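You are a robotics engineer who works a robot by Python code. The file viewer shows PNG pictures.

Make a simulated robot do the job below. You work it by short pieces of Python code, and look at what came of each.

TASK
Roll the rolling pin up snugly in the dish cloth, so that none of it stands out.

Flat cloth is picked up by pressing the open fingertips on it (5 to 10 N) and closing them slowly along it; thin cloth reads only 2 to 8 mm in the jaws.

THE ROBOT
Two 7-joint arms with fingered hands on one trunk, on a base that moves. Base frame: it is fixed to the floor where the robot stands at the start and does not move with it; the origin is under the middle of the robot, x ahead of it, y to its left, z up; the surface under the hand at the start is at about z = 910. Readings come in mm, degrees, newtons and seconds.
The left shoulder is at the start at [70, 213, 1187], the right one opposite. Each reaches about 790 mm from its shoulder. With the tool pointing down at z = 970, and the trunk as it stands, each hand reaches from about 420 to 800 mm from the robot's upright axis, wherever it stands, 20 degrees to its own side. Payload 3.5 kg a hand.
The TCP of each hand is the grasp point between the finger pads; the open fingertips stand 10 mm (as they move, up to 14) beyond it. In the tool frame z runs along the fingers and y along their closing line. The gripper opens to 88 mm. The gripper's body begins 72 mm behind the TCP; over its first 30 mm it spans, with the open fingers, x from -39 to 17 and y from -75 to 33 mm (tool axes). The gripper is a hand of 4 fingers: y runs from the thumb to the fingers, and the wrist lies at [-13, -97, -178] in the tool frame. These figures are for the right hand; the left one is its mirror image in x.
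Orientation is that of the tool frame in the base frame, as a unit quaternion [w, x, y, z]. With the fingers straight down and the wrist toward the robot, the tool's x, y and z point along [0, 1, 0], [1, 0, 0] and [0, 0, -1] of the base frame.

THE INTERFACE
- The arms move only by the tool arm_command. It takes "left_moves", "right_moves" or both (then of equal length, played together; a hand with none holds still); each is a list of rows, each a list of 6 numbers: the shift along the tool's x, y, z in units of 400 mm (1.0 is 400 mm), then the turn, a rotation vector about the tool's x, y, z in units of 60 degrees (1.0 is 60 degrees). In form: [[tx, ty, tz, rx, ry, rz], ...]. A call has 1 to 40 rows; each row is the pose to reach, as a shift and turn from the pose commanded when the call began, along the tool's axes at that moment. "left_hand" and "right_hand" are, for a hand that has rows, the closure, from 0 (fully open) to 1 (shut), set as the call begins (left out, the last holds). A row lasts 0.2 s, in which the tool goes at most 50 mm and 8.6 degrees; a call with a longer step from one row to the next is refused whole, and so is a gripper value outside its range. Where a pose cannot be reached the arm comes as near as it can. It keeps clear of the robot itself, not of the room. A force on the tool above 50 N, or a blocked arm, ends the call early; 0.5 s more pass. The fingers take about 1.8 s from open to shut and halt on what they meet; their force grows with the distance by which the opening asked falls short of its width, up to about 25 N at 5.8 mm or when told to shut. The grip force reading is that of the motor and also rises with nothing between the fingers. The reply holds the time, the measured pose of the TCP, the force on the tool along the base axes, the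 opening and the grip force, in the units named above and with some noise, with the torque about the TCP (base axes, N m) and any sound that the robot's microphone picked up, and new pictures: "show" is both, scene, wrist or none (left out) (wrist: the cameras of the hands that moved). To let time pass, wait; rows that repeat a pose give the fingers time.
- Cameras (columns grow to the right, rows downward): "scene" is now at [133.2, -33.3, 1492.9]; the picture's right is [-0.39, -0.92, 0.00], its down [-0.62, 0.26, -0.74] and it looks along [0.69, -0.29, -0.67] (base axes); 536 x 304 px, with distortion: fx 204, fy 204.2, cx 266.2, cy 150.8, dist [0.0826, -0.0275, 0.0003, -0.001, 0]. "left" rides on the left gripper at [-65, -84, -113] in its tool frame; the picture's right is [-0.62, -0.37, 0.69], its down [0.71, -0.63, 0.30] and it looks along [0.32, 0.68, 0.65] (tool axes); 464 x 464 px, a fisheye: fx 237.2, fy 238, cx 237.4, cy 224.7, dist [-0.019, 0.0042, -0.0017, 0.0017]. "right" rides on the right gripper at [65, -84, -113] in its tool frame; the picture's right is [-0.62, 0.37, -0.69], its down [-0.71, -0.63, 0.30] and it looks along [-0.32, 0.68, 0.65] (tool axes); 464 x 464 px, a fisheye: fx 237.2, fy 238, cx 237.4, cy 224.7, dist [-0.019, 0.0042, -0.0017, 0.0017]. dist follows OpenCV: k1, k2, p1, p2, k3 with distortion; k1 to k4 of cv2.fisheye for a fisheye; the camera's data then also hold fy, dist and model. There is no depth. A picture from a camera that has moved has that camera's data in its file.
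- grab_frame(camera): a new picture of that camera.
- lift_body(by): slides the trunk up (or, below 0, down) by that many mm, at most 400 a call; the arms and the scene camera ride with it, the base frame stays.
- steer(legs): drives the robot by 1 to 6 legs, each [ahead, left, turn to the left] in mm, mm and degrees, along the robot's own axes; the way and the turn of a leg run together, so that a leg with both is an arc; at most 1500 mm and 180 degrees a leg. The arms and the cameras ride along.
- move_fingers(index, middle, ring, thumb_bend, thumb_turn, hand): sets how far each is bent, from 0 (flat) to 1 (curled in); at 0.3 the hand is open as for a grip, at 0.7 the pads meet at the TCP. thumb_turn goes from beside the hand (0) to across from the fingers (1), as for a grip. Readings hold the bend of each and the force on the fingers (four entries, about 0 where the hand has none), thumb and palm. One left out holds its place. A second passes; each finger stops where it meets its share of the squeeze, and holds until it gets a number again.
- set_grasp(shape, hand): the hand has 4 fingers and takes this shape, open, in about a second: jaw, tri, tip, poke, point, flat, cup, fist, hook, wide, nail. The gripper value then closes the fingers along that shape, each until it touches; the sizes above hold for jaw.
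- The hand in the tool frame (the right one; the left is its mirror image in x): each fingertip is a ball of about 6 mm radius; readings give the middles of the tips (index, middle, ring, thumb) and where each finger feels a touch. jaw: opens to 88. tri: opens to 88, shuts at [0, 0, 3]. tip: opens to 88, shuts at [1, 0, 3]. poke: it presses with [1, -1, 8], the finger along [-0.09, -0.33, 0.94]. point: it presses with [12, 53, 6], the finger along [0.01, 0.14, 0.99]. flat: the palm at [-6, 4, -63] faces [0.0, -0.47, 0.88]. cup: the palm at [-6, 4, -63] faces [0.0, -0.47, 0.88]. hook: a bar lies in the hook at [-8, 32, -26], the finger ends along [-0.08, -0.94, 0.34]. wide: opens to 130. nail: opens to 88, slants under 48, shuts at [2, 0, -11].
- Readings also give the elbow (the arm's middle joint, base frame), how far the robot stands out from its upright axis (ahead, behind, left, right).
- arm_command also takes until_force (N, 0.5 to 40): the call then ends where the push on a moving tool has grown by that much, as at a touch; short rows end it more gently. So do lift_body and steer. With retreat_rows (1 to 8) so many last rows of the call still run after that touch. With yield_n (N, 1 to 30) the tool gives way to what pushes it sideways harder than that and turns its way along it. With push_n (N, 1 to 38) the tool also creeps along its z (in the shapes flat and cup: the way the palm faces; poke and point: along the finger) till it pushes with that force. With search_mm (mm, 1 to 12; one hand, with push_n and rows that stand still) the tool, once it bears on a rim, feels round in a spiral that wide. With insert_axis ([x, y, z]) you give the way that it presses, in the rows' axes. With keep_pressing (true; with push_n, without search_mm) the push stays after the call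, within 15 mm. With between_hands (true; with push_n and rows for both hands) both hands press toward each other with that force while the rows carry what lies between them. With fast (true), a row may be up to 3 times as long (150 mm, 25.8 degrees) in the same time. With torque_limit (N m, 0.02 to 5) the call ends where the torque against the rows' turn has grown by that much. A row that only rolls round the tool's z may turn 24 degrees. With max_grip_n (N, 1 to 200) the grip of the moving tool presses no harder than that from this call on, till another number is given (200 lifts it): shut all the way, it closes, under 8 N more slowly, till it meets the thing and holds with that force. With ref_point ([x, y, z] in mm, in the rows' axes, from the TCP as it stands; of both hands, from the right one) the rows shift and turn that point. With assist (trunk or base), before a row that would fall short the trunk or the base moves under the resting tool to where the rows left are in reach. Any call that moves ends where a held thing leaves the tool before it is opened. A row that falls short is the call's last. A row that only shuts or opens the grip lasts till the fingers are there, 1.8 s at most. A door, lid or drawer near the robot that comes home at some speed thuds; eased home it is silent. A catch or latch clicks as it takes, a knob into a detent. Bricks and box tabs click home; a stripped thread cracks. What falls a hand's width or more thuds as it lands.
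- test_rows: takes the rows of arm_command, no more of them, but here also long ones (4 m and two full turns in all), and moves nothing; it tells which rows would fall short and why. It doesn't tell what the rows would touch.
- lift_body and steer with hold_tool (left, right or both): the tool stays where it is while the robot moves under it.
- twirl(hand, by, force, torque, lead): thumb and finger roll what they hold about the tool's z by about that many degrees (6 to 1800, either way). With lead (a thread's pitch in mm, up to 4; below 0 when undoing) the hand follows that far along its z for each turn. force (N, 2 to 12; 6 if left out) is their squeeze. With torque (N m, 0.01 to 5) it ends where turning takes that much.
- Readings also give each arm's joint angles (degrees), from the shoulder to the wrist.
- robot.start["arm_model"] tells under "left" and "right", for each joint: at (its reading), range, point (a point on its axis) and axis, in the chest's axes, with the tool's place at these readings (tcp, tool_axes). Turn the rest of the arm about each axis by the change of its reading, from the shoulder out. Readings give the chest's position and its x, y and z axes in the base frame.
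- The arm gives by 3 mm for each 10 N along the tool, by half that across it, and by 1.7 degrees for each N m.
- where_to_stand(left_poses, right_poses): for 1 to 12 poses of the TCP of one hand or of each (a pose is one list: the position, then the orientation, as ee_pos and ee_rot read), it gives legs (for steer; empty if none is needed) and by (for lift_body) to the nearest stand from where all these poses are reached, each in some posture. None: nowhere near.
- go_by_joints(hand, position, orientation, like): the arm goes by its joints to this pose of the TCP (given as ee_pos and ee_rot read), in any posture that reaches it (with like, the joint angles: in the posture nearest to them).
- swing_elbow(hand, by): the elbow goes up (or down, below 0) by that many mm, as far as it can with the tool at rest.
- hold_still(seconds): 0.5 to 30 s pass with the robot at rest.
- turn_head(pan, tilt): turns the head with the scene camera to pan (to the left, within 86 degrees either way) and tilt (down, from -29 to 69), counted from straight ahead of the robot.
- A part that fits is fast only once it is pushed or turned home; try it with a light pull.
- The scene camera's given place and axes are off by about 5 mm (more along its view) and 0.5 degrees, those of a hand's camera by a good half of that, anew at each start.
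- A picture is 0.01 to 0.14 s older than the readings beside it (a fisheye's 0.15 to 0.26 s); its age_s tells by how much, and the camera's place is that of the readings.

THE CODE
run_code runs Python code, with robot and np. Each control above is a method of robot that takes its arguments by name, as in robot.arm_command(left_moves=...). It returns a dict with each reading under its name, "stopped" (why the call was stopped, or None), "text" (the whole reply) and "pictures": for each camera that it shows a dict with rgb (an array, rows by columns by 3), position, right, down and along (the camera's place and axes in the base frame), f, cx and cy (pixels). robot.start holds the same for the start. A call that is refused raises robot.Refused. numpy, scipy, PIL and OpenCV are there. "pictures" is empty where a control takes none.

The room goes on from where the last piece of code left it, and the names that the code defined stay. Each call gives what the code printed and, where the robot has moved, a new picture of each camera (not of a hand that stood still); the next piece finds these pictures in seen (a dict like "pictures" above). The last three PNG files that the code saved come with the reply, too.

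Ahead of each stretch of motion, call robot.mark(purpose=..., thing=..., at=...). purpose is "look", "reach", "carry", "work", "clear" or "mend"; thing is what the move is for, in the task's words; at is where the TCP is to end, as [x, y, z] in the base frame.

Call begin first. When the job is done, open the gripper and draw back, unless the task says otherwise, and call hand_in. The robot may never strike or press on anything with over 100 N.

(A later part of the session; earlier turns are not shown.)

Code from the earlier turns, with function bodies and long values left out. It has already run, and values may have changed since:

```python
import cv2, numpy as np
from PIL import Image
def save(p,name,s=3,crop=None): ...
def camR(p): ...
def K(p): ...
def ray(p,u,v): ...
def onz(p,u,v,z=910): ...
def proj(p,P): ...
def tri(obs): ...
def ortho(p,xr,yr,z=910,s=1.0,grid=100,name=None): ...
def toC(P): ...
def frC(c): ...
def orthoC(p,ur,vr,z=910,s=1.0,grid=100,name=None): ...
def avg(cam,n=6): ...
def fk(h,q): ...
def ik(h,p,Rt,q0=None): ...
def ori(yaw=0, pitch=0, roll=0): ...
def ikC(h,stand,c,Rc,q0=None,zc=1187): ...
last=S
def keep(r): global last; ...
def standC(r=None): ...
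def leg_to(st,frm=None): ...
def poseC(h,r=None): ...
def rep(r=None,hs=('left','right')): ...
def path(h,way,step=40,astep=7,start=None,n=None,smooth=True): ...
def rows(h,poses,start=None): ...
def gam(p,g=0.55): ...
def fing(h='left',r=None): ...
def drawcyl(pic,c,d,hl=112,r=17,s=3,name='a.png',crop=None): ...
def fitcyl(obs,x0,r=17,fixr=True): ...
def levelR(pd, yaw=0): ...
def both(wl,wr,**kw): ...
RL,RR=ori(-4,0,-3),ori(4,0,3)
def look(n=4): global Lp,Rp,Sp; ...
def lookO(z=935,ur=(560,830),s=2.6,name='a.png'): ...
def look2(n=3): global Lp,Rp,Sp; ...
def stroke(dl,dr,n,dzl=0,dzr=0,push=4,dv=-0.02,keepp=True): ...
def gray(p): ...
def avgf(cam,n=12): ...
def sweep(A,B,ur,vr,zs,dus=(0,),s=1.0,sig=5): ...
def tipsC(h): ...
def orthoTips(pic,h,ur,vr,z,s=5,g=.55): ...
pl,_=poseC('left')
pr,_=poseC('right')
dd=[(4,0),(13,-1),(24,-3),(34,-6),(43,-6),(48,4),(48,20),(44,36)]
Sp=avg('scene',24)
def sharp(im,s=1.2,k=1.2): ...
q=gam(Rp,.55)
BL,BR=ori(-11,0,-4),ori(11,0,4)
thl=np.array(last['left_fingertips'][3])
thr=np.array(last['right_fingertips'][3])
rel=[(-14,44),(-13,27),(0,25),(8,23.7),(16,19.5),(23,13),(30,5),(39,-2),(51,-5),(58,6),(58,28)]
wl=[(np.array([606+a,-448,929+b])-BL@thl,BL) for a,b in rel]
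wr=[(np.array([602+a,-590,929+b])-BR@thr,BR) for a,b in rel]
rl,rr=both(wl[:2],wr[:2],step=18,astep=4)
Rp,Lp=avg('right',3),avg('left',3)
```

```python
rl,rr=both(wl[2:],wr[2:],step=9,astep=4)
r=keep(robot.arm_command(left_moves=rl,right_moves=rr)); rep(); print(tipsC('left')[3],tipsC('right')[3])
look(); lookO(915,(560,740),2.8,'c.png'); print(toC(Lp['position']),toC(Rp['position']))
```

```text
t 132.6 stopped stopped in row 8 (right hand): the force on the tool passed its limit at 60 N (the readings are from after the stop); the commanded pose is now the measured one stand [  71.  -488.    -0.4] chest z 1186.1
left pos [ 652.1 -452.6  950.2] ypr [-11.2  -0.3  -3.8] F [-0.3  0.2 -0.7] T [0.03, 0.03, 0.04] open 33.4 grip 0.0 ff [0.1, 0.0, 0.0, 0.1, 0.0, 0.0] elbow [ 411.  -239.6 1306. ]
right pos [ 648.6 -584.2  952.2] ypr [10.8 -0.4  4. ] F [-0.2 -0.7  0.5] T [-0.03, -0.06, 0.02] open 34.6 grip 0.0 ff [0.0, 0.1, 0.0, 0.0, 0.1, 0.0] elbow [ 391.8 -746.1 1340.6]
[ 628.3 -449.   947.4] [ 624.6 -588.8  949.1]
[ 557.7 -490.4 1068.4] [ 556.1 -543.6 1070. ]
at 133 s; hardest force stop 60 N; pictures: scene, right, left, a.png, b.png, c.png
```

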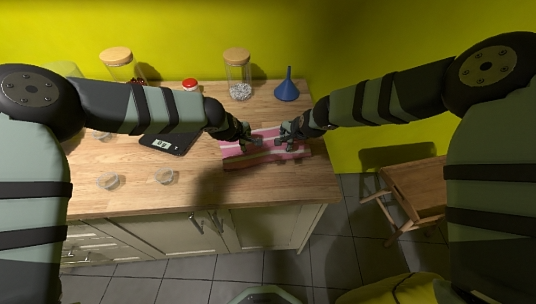

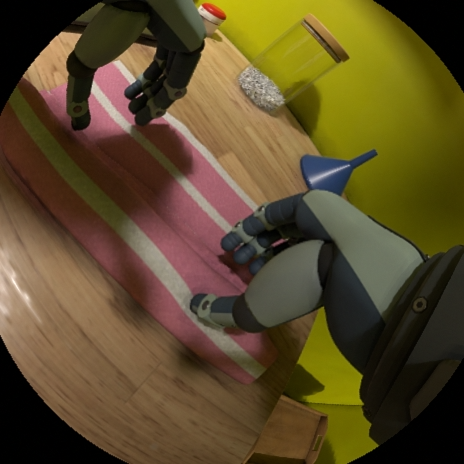

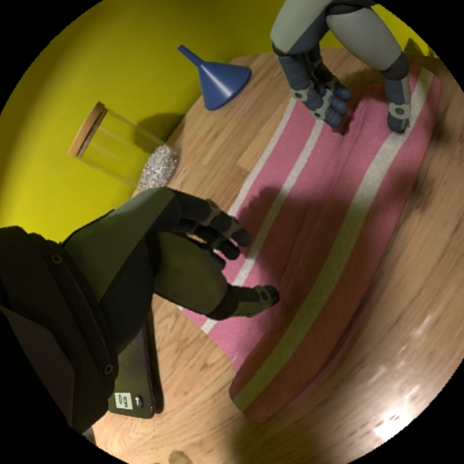

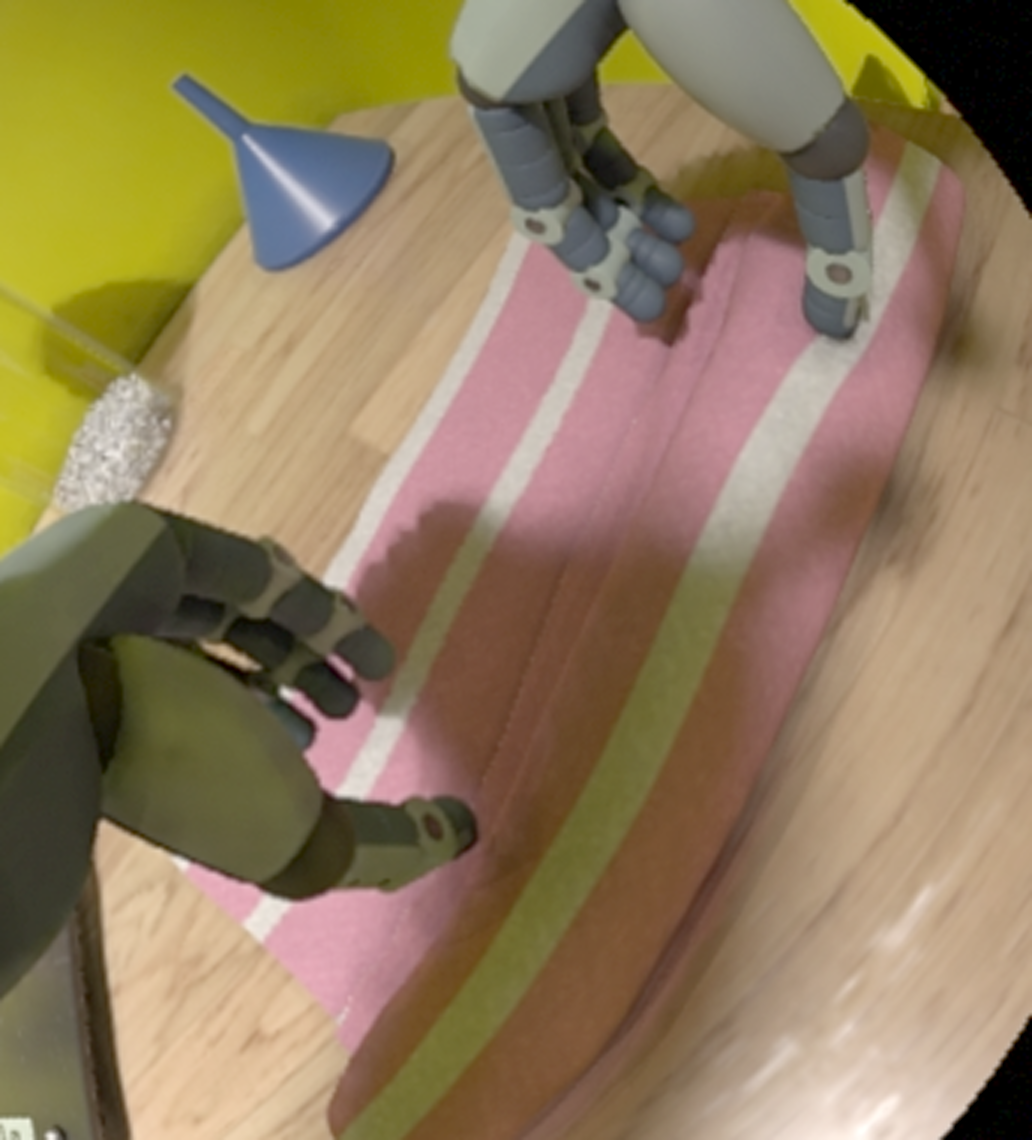

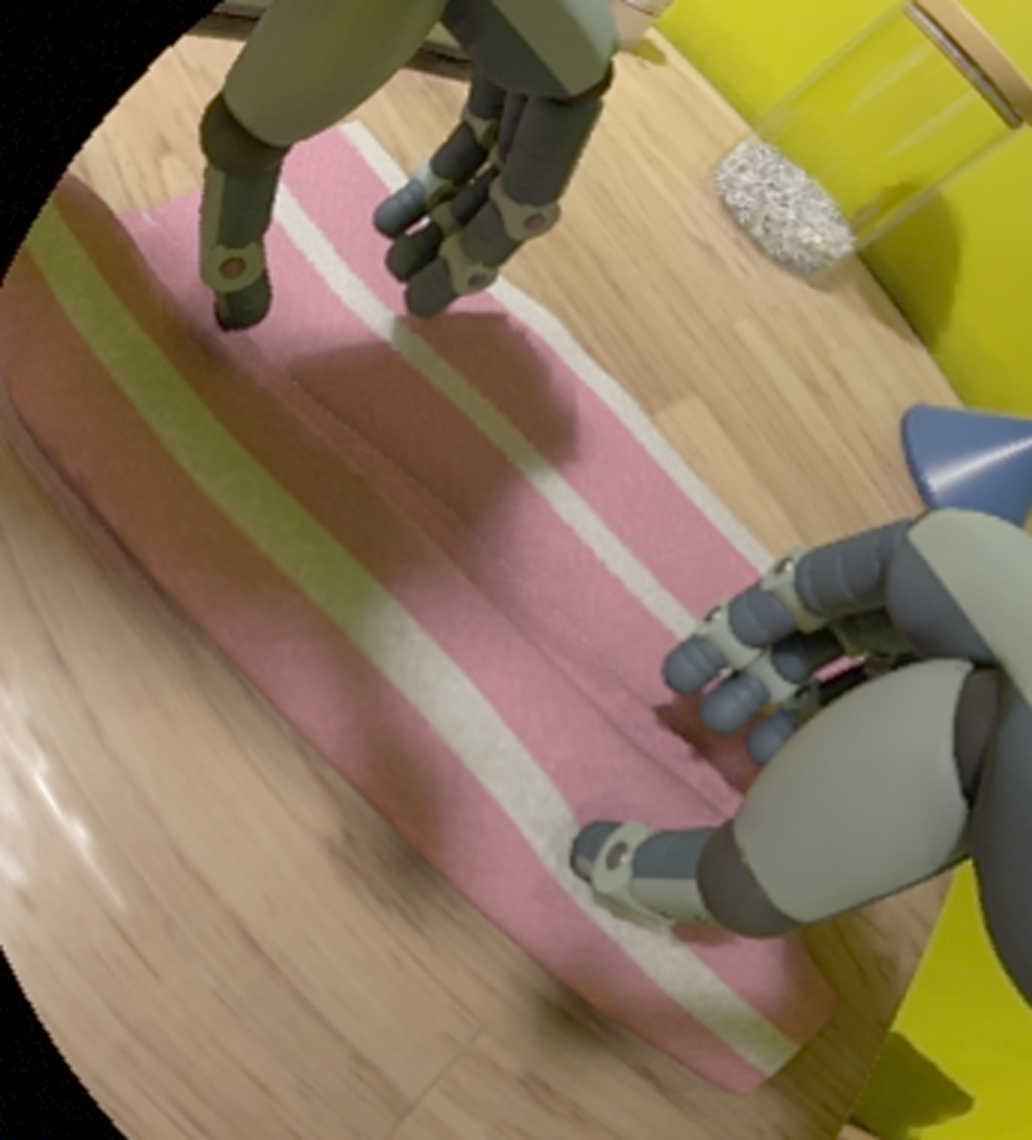

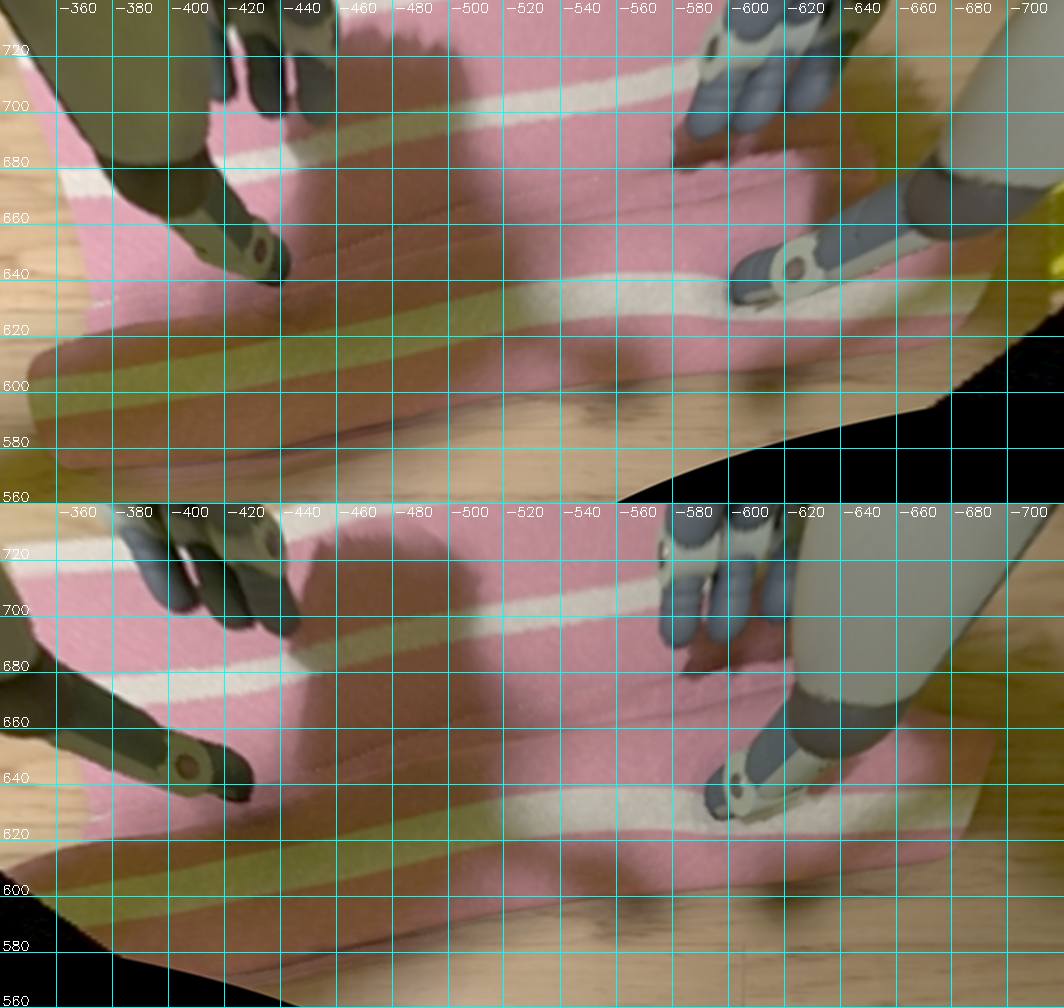

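```python
pl,Rl_=poseC('left'); pr,Rr_=poseC('right')
rl,rr=both([(pl+[0,3,20],Rl_),((640,-425,1000),ori(2,0,-3))],[(pr+[0,-3,20],Rr_),((665,-625,1000),ori(12,0,3))],step=14,astep=4)
robot.mark(purpose='mend',thing='dish cloth',at=frC((640,-425,1000)).tolist())
r=keep(robot.arm_command(left_moves=rl,right_moves=rr)); rep()
look(5); lookO(915,(550,800),2.5,'c.png'); print(toC(Lp['position']),toC(Rp['position']))
```

```text
t 135.0 stopped None stand [  71.  -487.9   -0.4] chest z 1186.5
left pos [ 639.2 -424.2 1001.3] ypr [ 2.   0.3 -3.6] F [-0.  -0.5 -0.3] T [0.0, 0.0, -0.02] open 33.6 grip 0.1 ff [0.0, 0.1, 0.0, 0.1, 0.0, 0.0] elbow [ 395.8 -232.6 1343.2]
right pos [ 664.8 -626.5 1000.3] ypr [11.9  0.7  2.7] F [ 0.9  0.5 -0.7] T [-0.03, -0.0, 0.0] open 34.3 grip 0.1 ff [0.0, 0.1, 0.0, 0.0, 0.0, 0.0] elbow [ 369.5 -772.3 1365.8]
[ 556.4 -482.9 1118.1] [ 570.1 -584.9 1115.1]
at 135 s; pictures: scene, right, left, a.png, b.png, c.png
```

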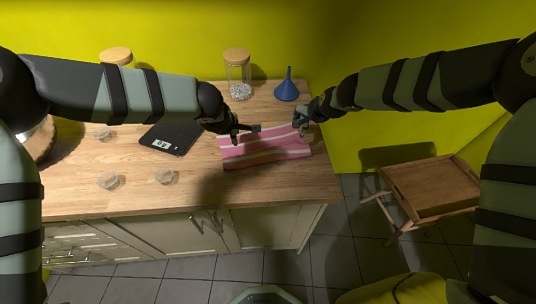

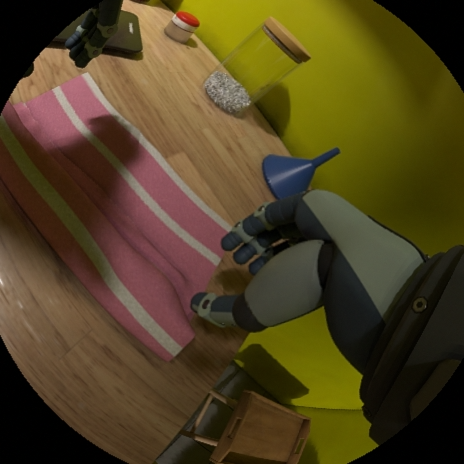

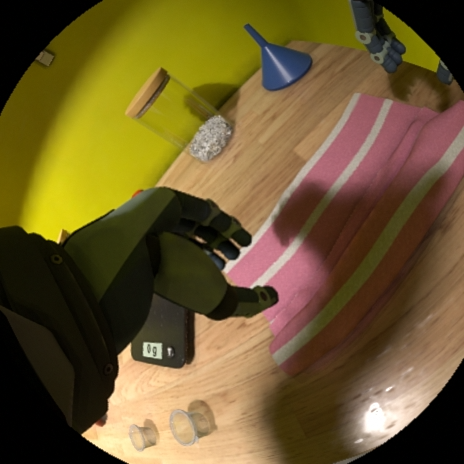

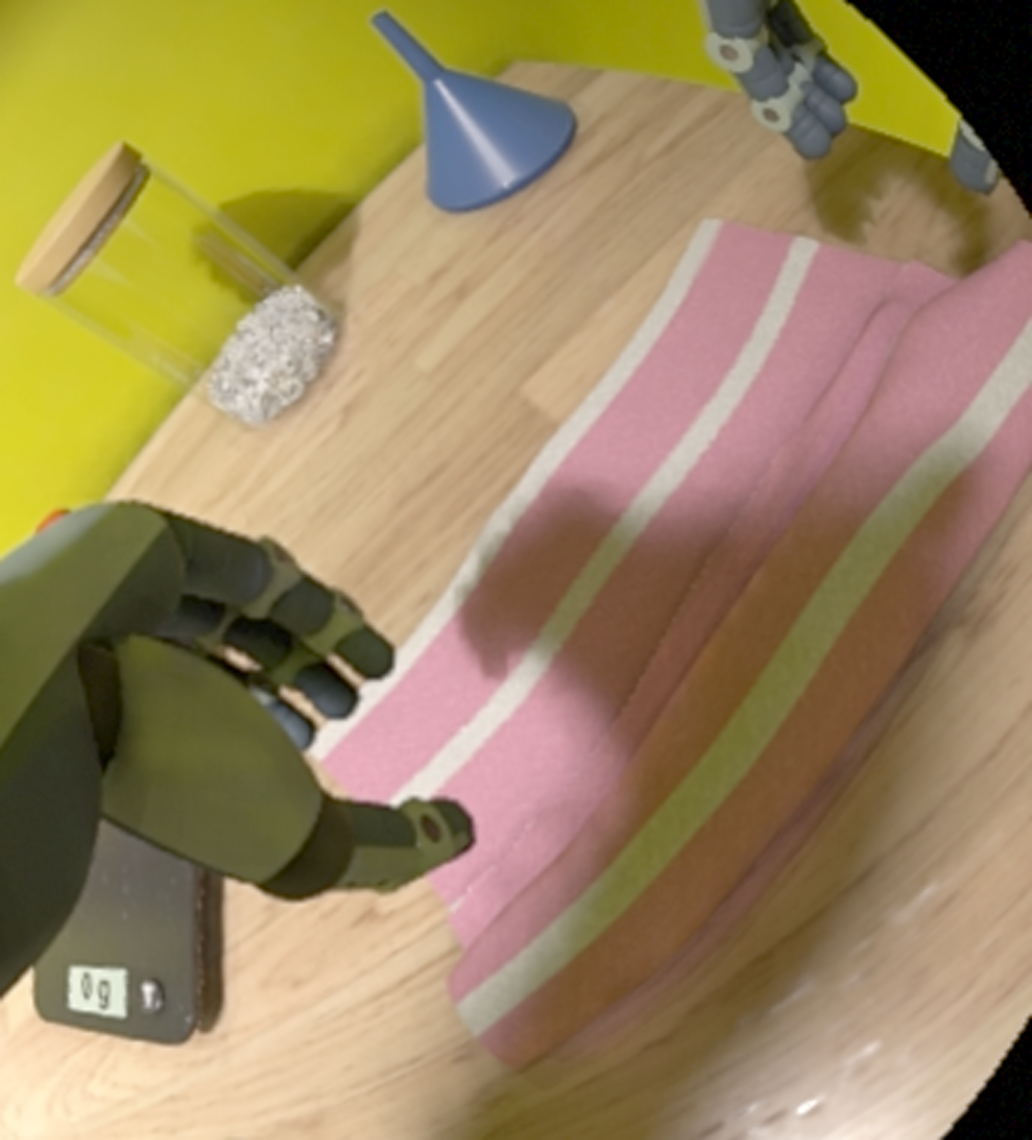

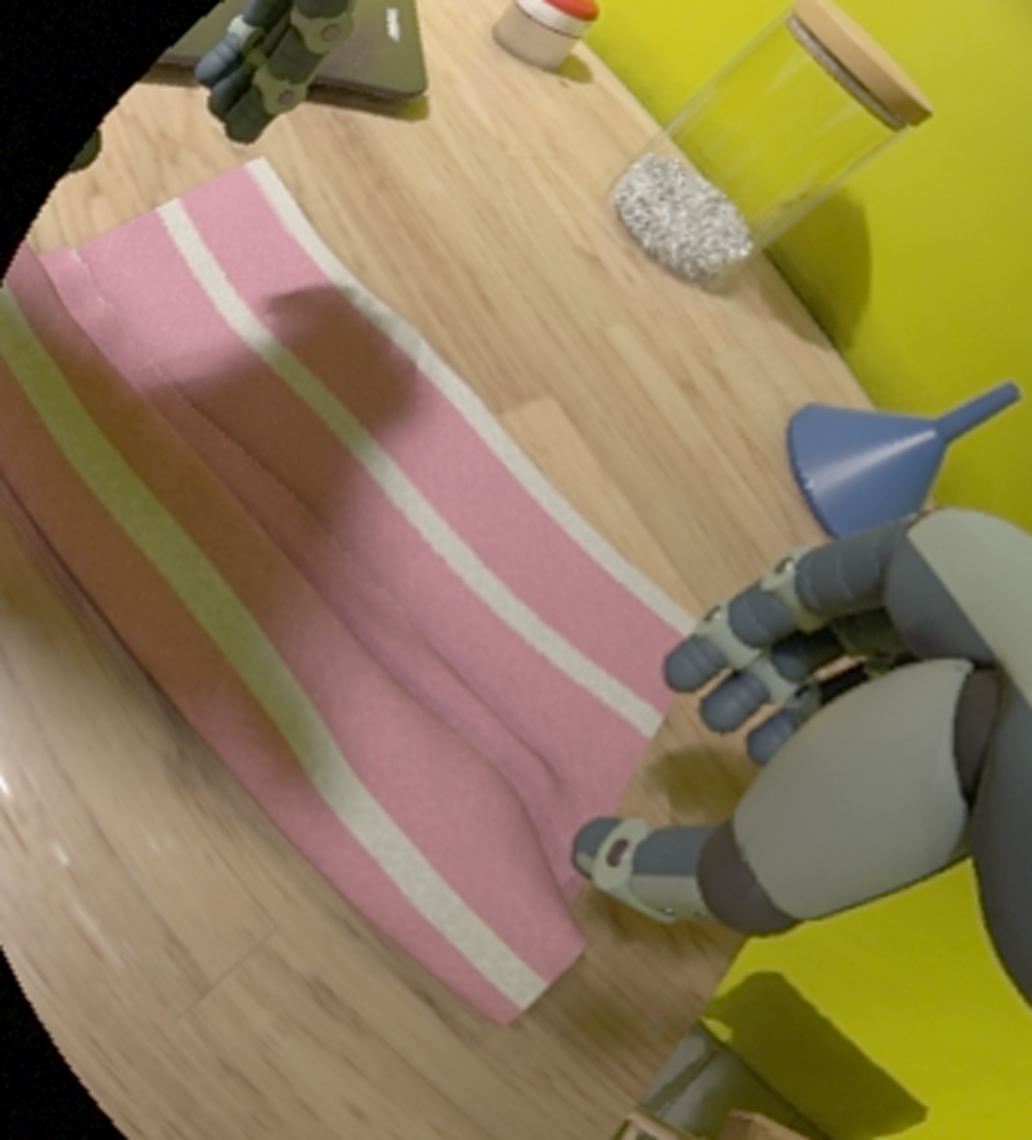

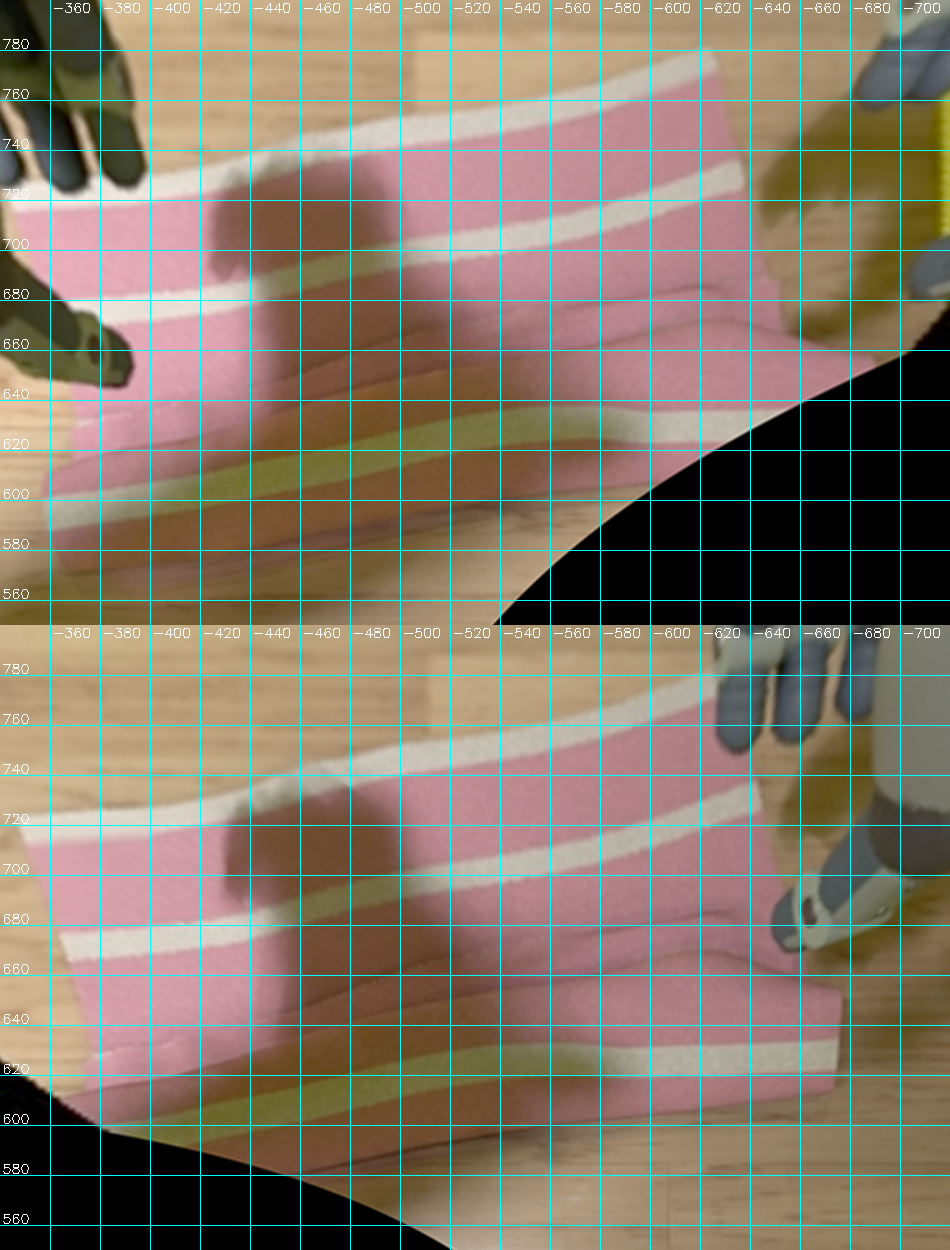

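```python
psi=11.7
def axes(psi): a=np.radians(psi); return np.array([np.cos(a),np.sin(a),0]),np.array([-np.sin(a),np.cos(a),0])
er,ea=axes(psi); C=np.array([620,-515,0.])
TL,TR=ori(psi-4,0,-3),ori(psi+4,0,3)
def P(a,rr_,z): return C+a*ea+rr_*er+[0,0,z]
rl,rr=both([(P(83,-8,965),TL),(P(83,-9,935),TL)],[(P(-83,-8,965),TR),(P(-83,-9,935),TR)],step=14,astep=4)
print(len(rl),robot.test_rows(left_moves=rl,right_moves=rr)['text'])
robot.mark(purpose='work',thing='rolling pin in the dish cloth',at=frC(P(83,-32,925)).tolist())
r=keep(robot.arm_command(left_moves=rl,right_moves=rr,left_hand=0.15,right_hand=0.15)); rep(); print(tipsC('left'),tipsC('right'))
look(3)
```

```text
9 every row is in reach
left fingertips at the last pose, as now bent (base frame): [[420.0, -629.0, 932.0], [423.0, -616.0, 932.0], [426.0, -602.0, 934.0], [375.0, -614.0, 932.0]]
right fingertips at the last pose, as now bent (base frame): [[395.0, -779.0, 933.0], [395.0, -793.0, 932.0], [393.0, -807.0, 935.0], [348.0, -780.0, 933.0]]
t 137.3 stopped None stand [  71.  -487.9   -0.4] chest z 1185.7
left pos [ 594.1 -434.6  934.2] ypr [ 7.8  0.2 -2.8] F [-0.1 -0.6  0. ] T [0.01, 0.04, -0.01] open 77.8 grip 0.0 ff [0.0, 0.0, 0.0, 0.1, 0.0, 0.1] elbow [ 415.2 -265.  1317.5]
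right pos [ 628.2 -597.8  935.7] ypr [15.7 -0.3  3.6] F [ 0.6  0.3 -0.8] T [0.03, -0.03, 0.03] open 77.7 grip 0.1 ff [0.0, 0.1, 0.1, 0.0, 0.0, 0.0] elbow [ 386.1 -764.3 1338.5]
[[ 639.2 -434.9  930.5]
 [ 636.4 -420.1  930.7]
 [ 633.6 -405.5  932.4]
 [ 549.4 -439.5  931.3]] [[ 670.  -581.3  931.7]
 [ 671.9 -594.8  929.7]
 [ 676.9 -607.5  935.1]
 [ 585.5 -610.2  932.8]]
at 137 s; pictures: scene, right, left, a.png, b.png, c.png
```

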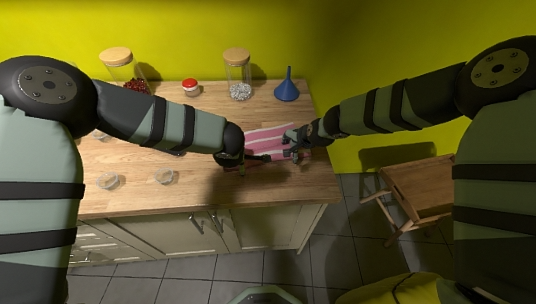

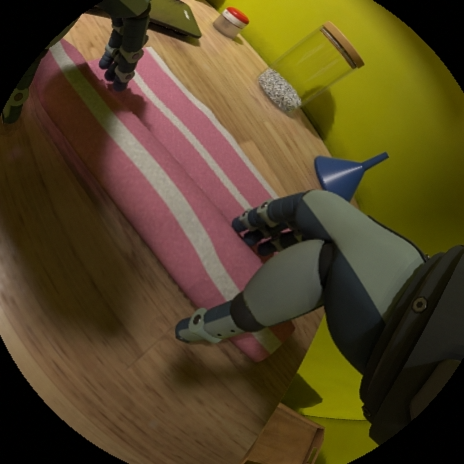

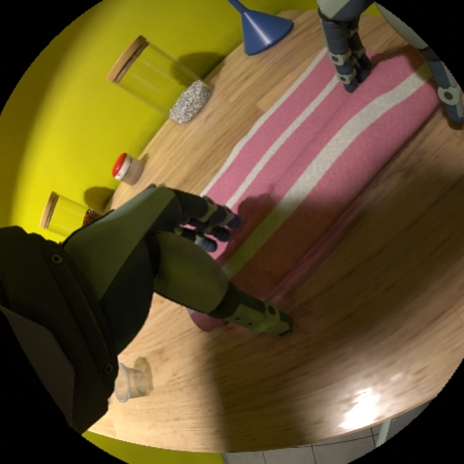

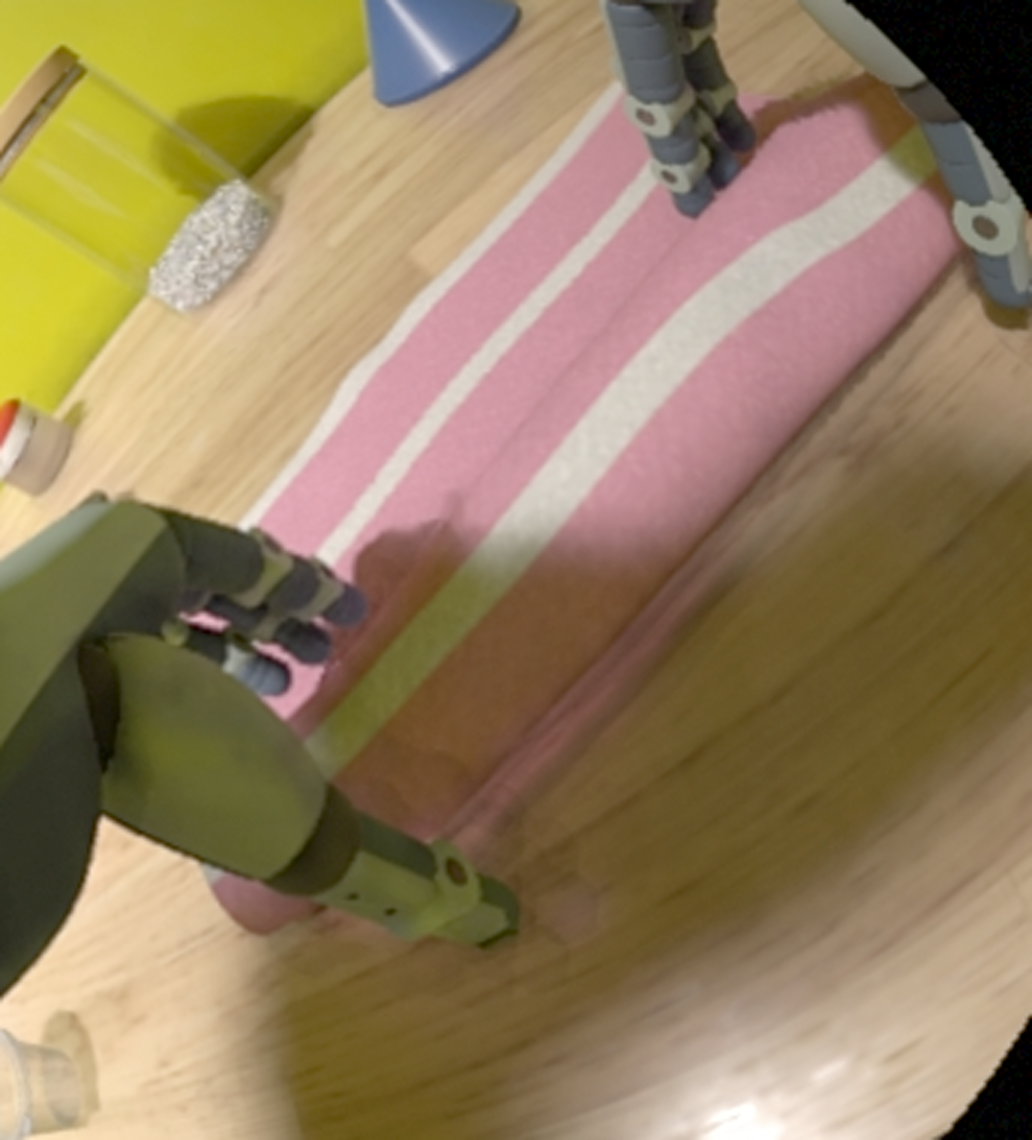

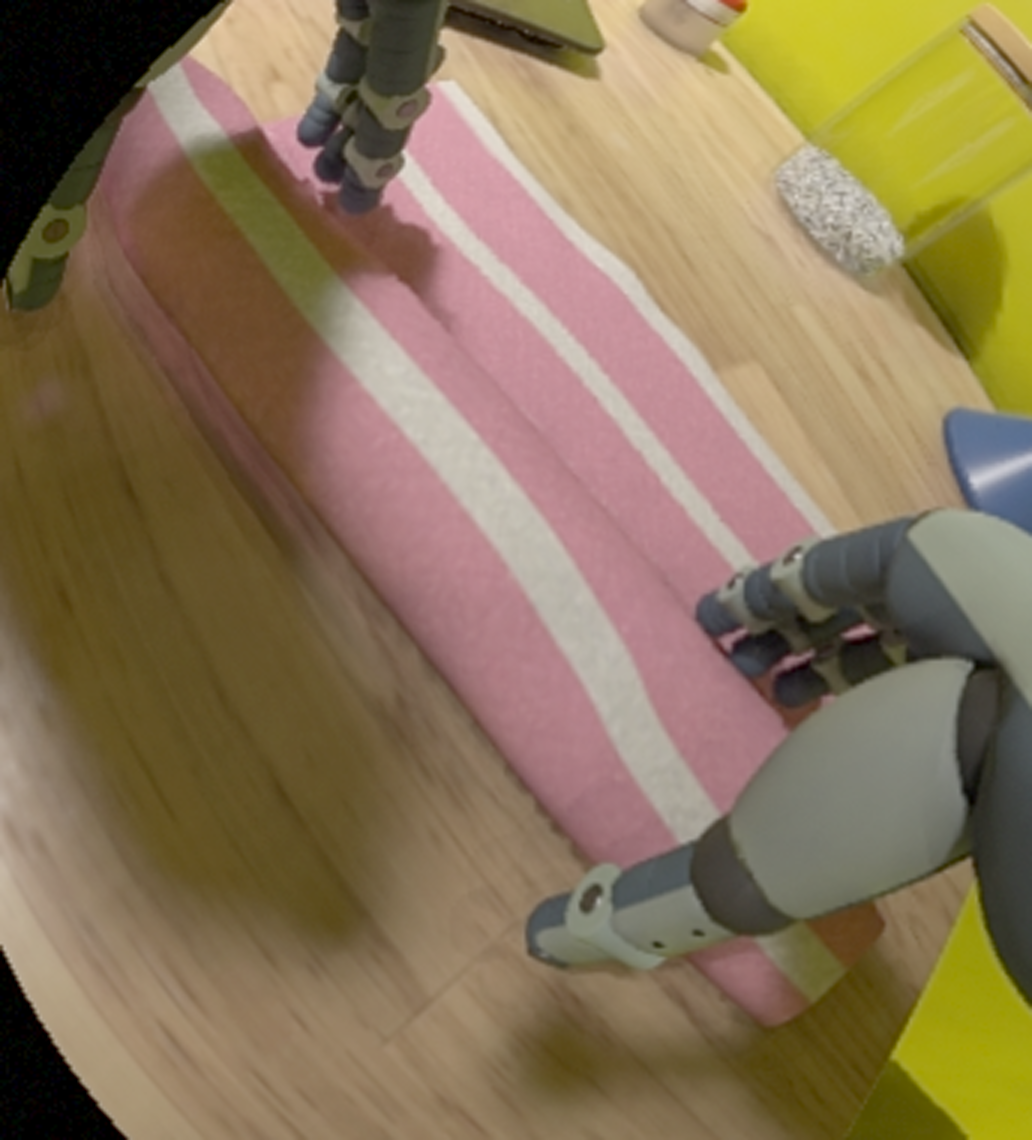

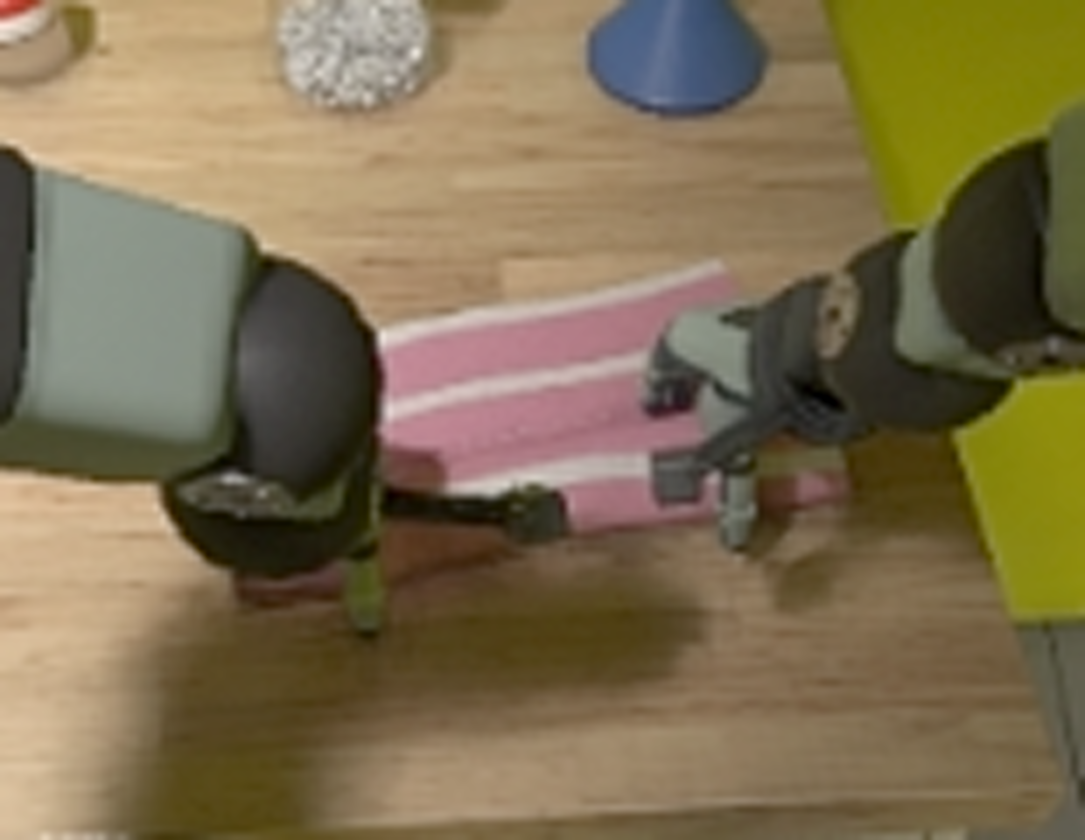

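```python
import inspect
rep()
look2()
```

```text
t 137.3 stopped None stand [  71.  -487.9   -0.4] chest z 1185.7
left pos [ 594.1 -434.6  934.2] ypr [ 7.8  0.2 -2.8] F [-0.1 -0.6  0. ] T [0.01, 0.04, -0.01] open 77.8 grip 0.0 ff [0.0, 0.0, 0.0, 0.1, 0.0, 0.1] elbow [ 415.2 -265.  1317.5]
right pos [ 628.2 -597.8  935.7] ypr [15.7 -0.3  3.6] F [ 0.6  0.3 -0.8] T [0.03, -0.03, 0.03] open 77.7 grip 0.1 ff [0.0, 0.1, 0.1, 0.0, 0.0, 0.0] elbow [ 386.1 -764.3 1338.5]
at 137 s; pictures: a.png, b.png, c.png
```

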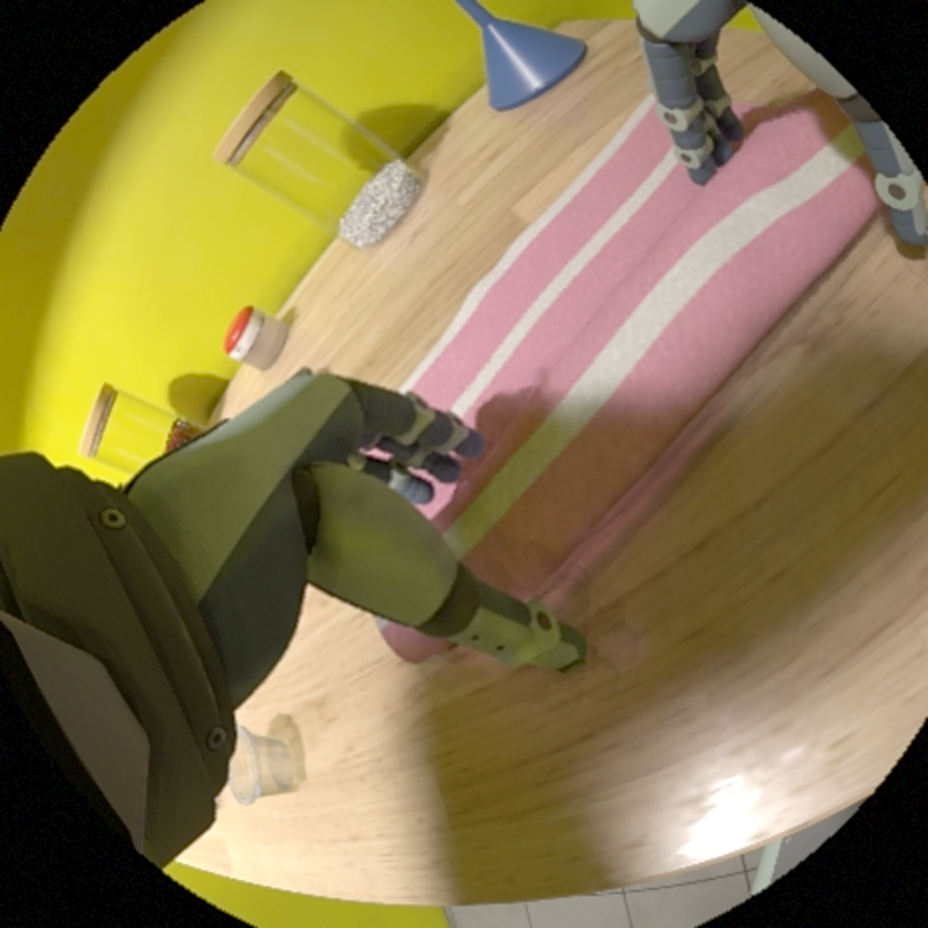

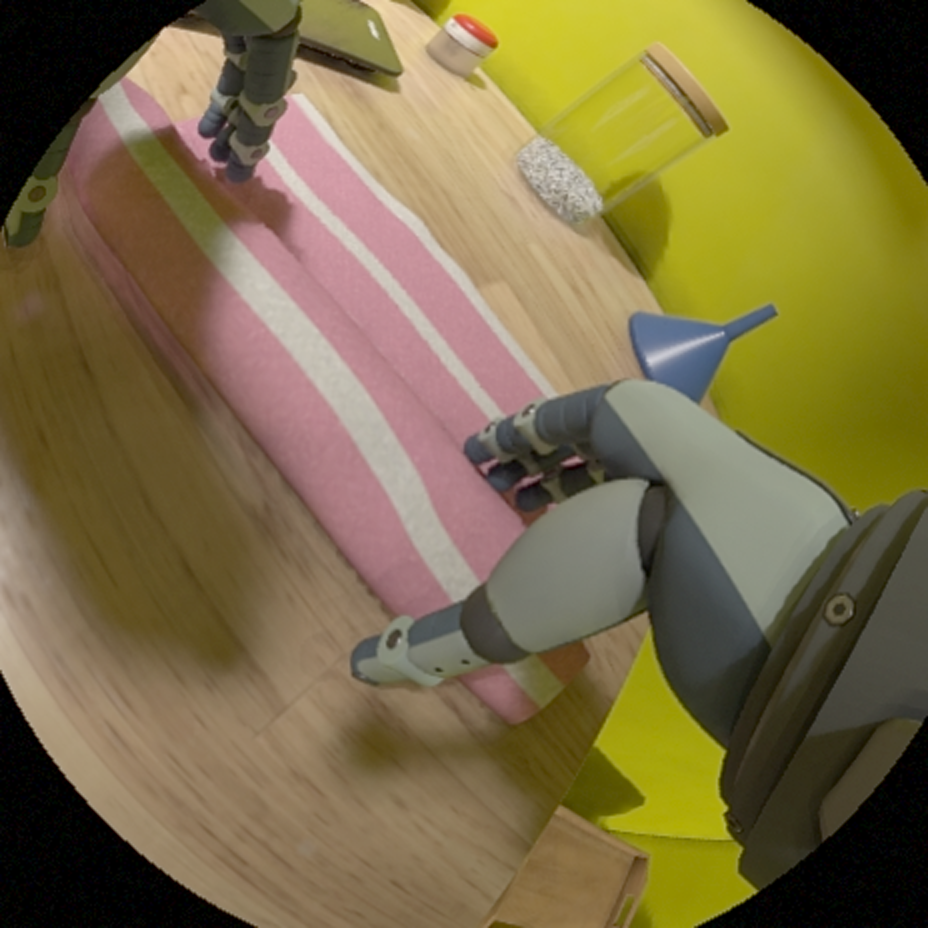

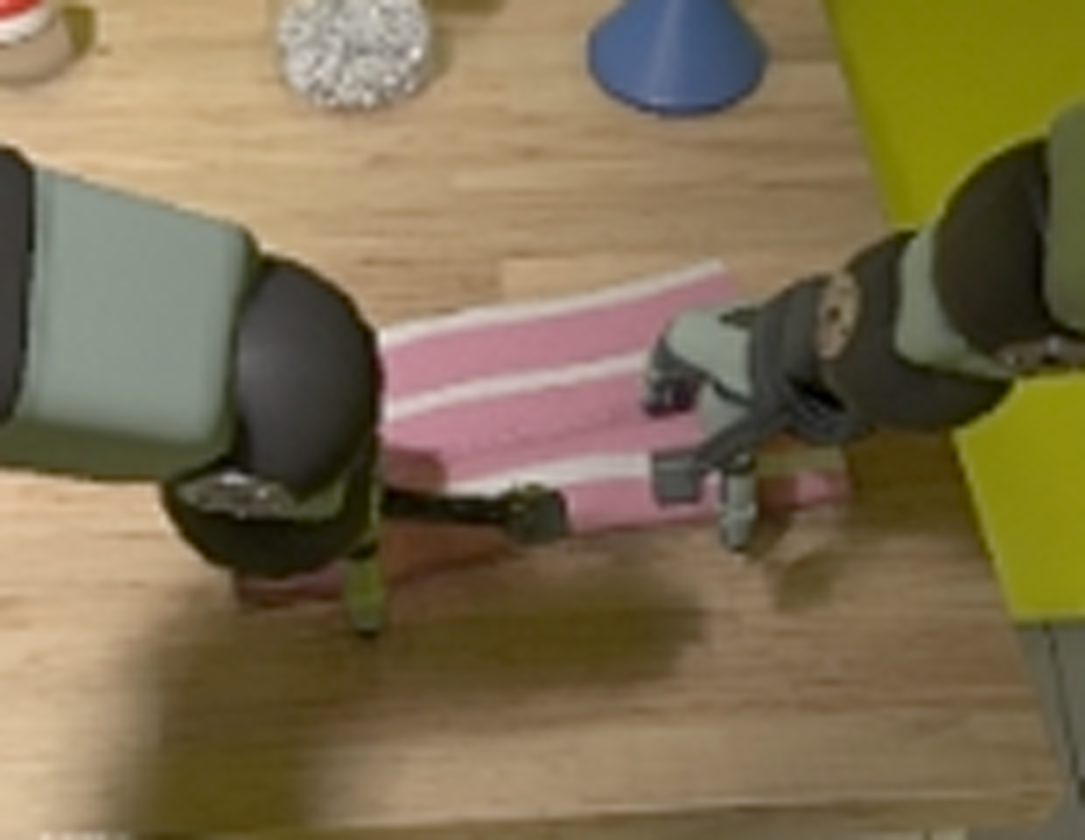

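```python
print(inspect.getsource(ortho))
import inspect
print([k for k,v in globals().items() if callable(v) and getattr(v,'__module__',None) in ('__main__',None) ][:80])
Rp,Lp,Sp=avg('right',6),avg('left',6),avg('scene',8)
lookO(z=912,ur=(540,830),s=2.6,name='a.png')
lookO(z=940,ur=(540,830),s=2.6,name='b.png')
Image.fromarray(orthoC(gam(Sp,.7),(540,830),(-720,-300),z=912,s=2.6,grid=20)).save('c.png')
```

```text
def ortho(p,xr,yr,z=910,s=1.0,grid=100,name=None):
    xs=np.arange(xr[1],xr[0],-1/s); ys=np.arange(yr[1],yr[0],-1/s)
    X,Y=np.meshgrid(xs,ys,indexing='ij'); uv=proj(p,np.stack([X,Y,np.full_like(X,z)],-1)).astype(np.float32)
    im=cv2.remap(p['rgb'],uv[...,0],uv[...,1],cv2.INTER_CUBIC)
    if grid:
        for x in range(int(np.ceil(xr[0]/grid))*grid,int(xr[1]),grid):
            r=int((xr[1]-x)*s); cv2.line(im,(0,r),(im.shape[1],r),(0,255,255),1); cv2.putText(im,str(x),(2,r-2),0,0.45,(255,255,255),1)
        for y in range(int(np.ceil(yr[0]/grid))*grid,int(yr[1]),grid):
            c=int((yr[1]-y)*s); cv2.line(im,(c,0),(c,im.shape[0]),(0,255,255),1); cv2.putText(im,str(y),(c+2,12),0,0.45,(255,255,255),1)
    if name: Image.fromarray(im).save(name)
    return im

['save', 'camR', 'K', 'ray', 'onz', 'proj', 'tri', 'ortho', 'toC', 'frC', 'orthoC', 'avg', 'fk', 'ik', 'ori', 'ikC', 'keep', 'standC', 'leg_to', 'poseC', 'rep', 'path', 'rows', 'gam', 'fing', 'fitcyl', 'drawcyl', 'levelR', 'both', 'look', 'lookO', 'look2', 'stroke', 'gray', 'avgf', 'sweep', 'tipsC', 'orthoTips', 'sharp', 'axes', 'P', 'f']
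at 137 s; pictures: a.png, b.png, c.png
```

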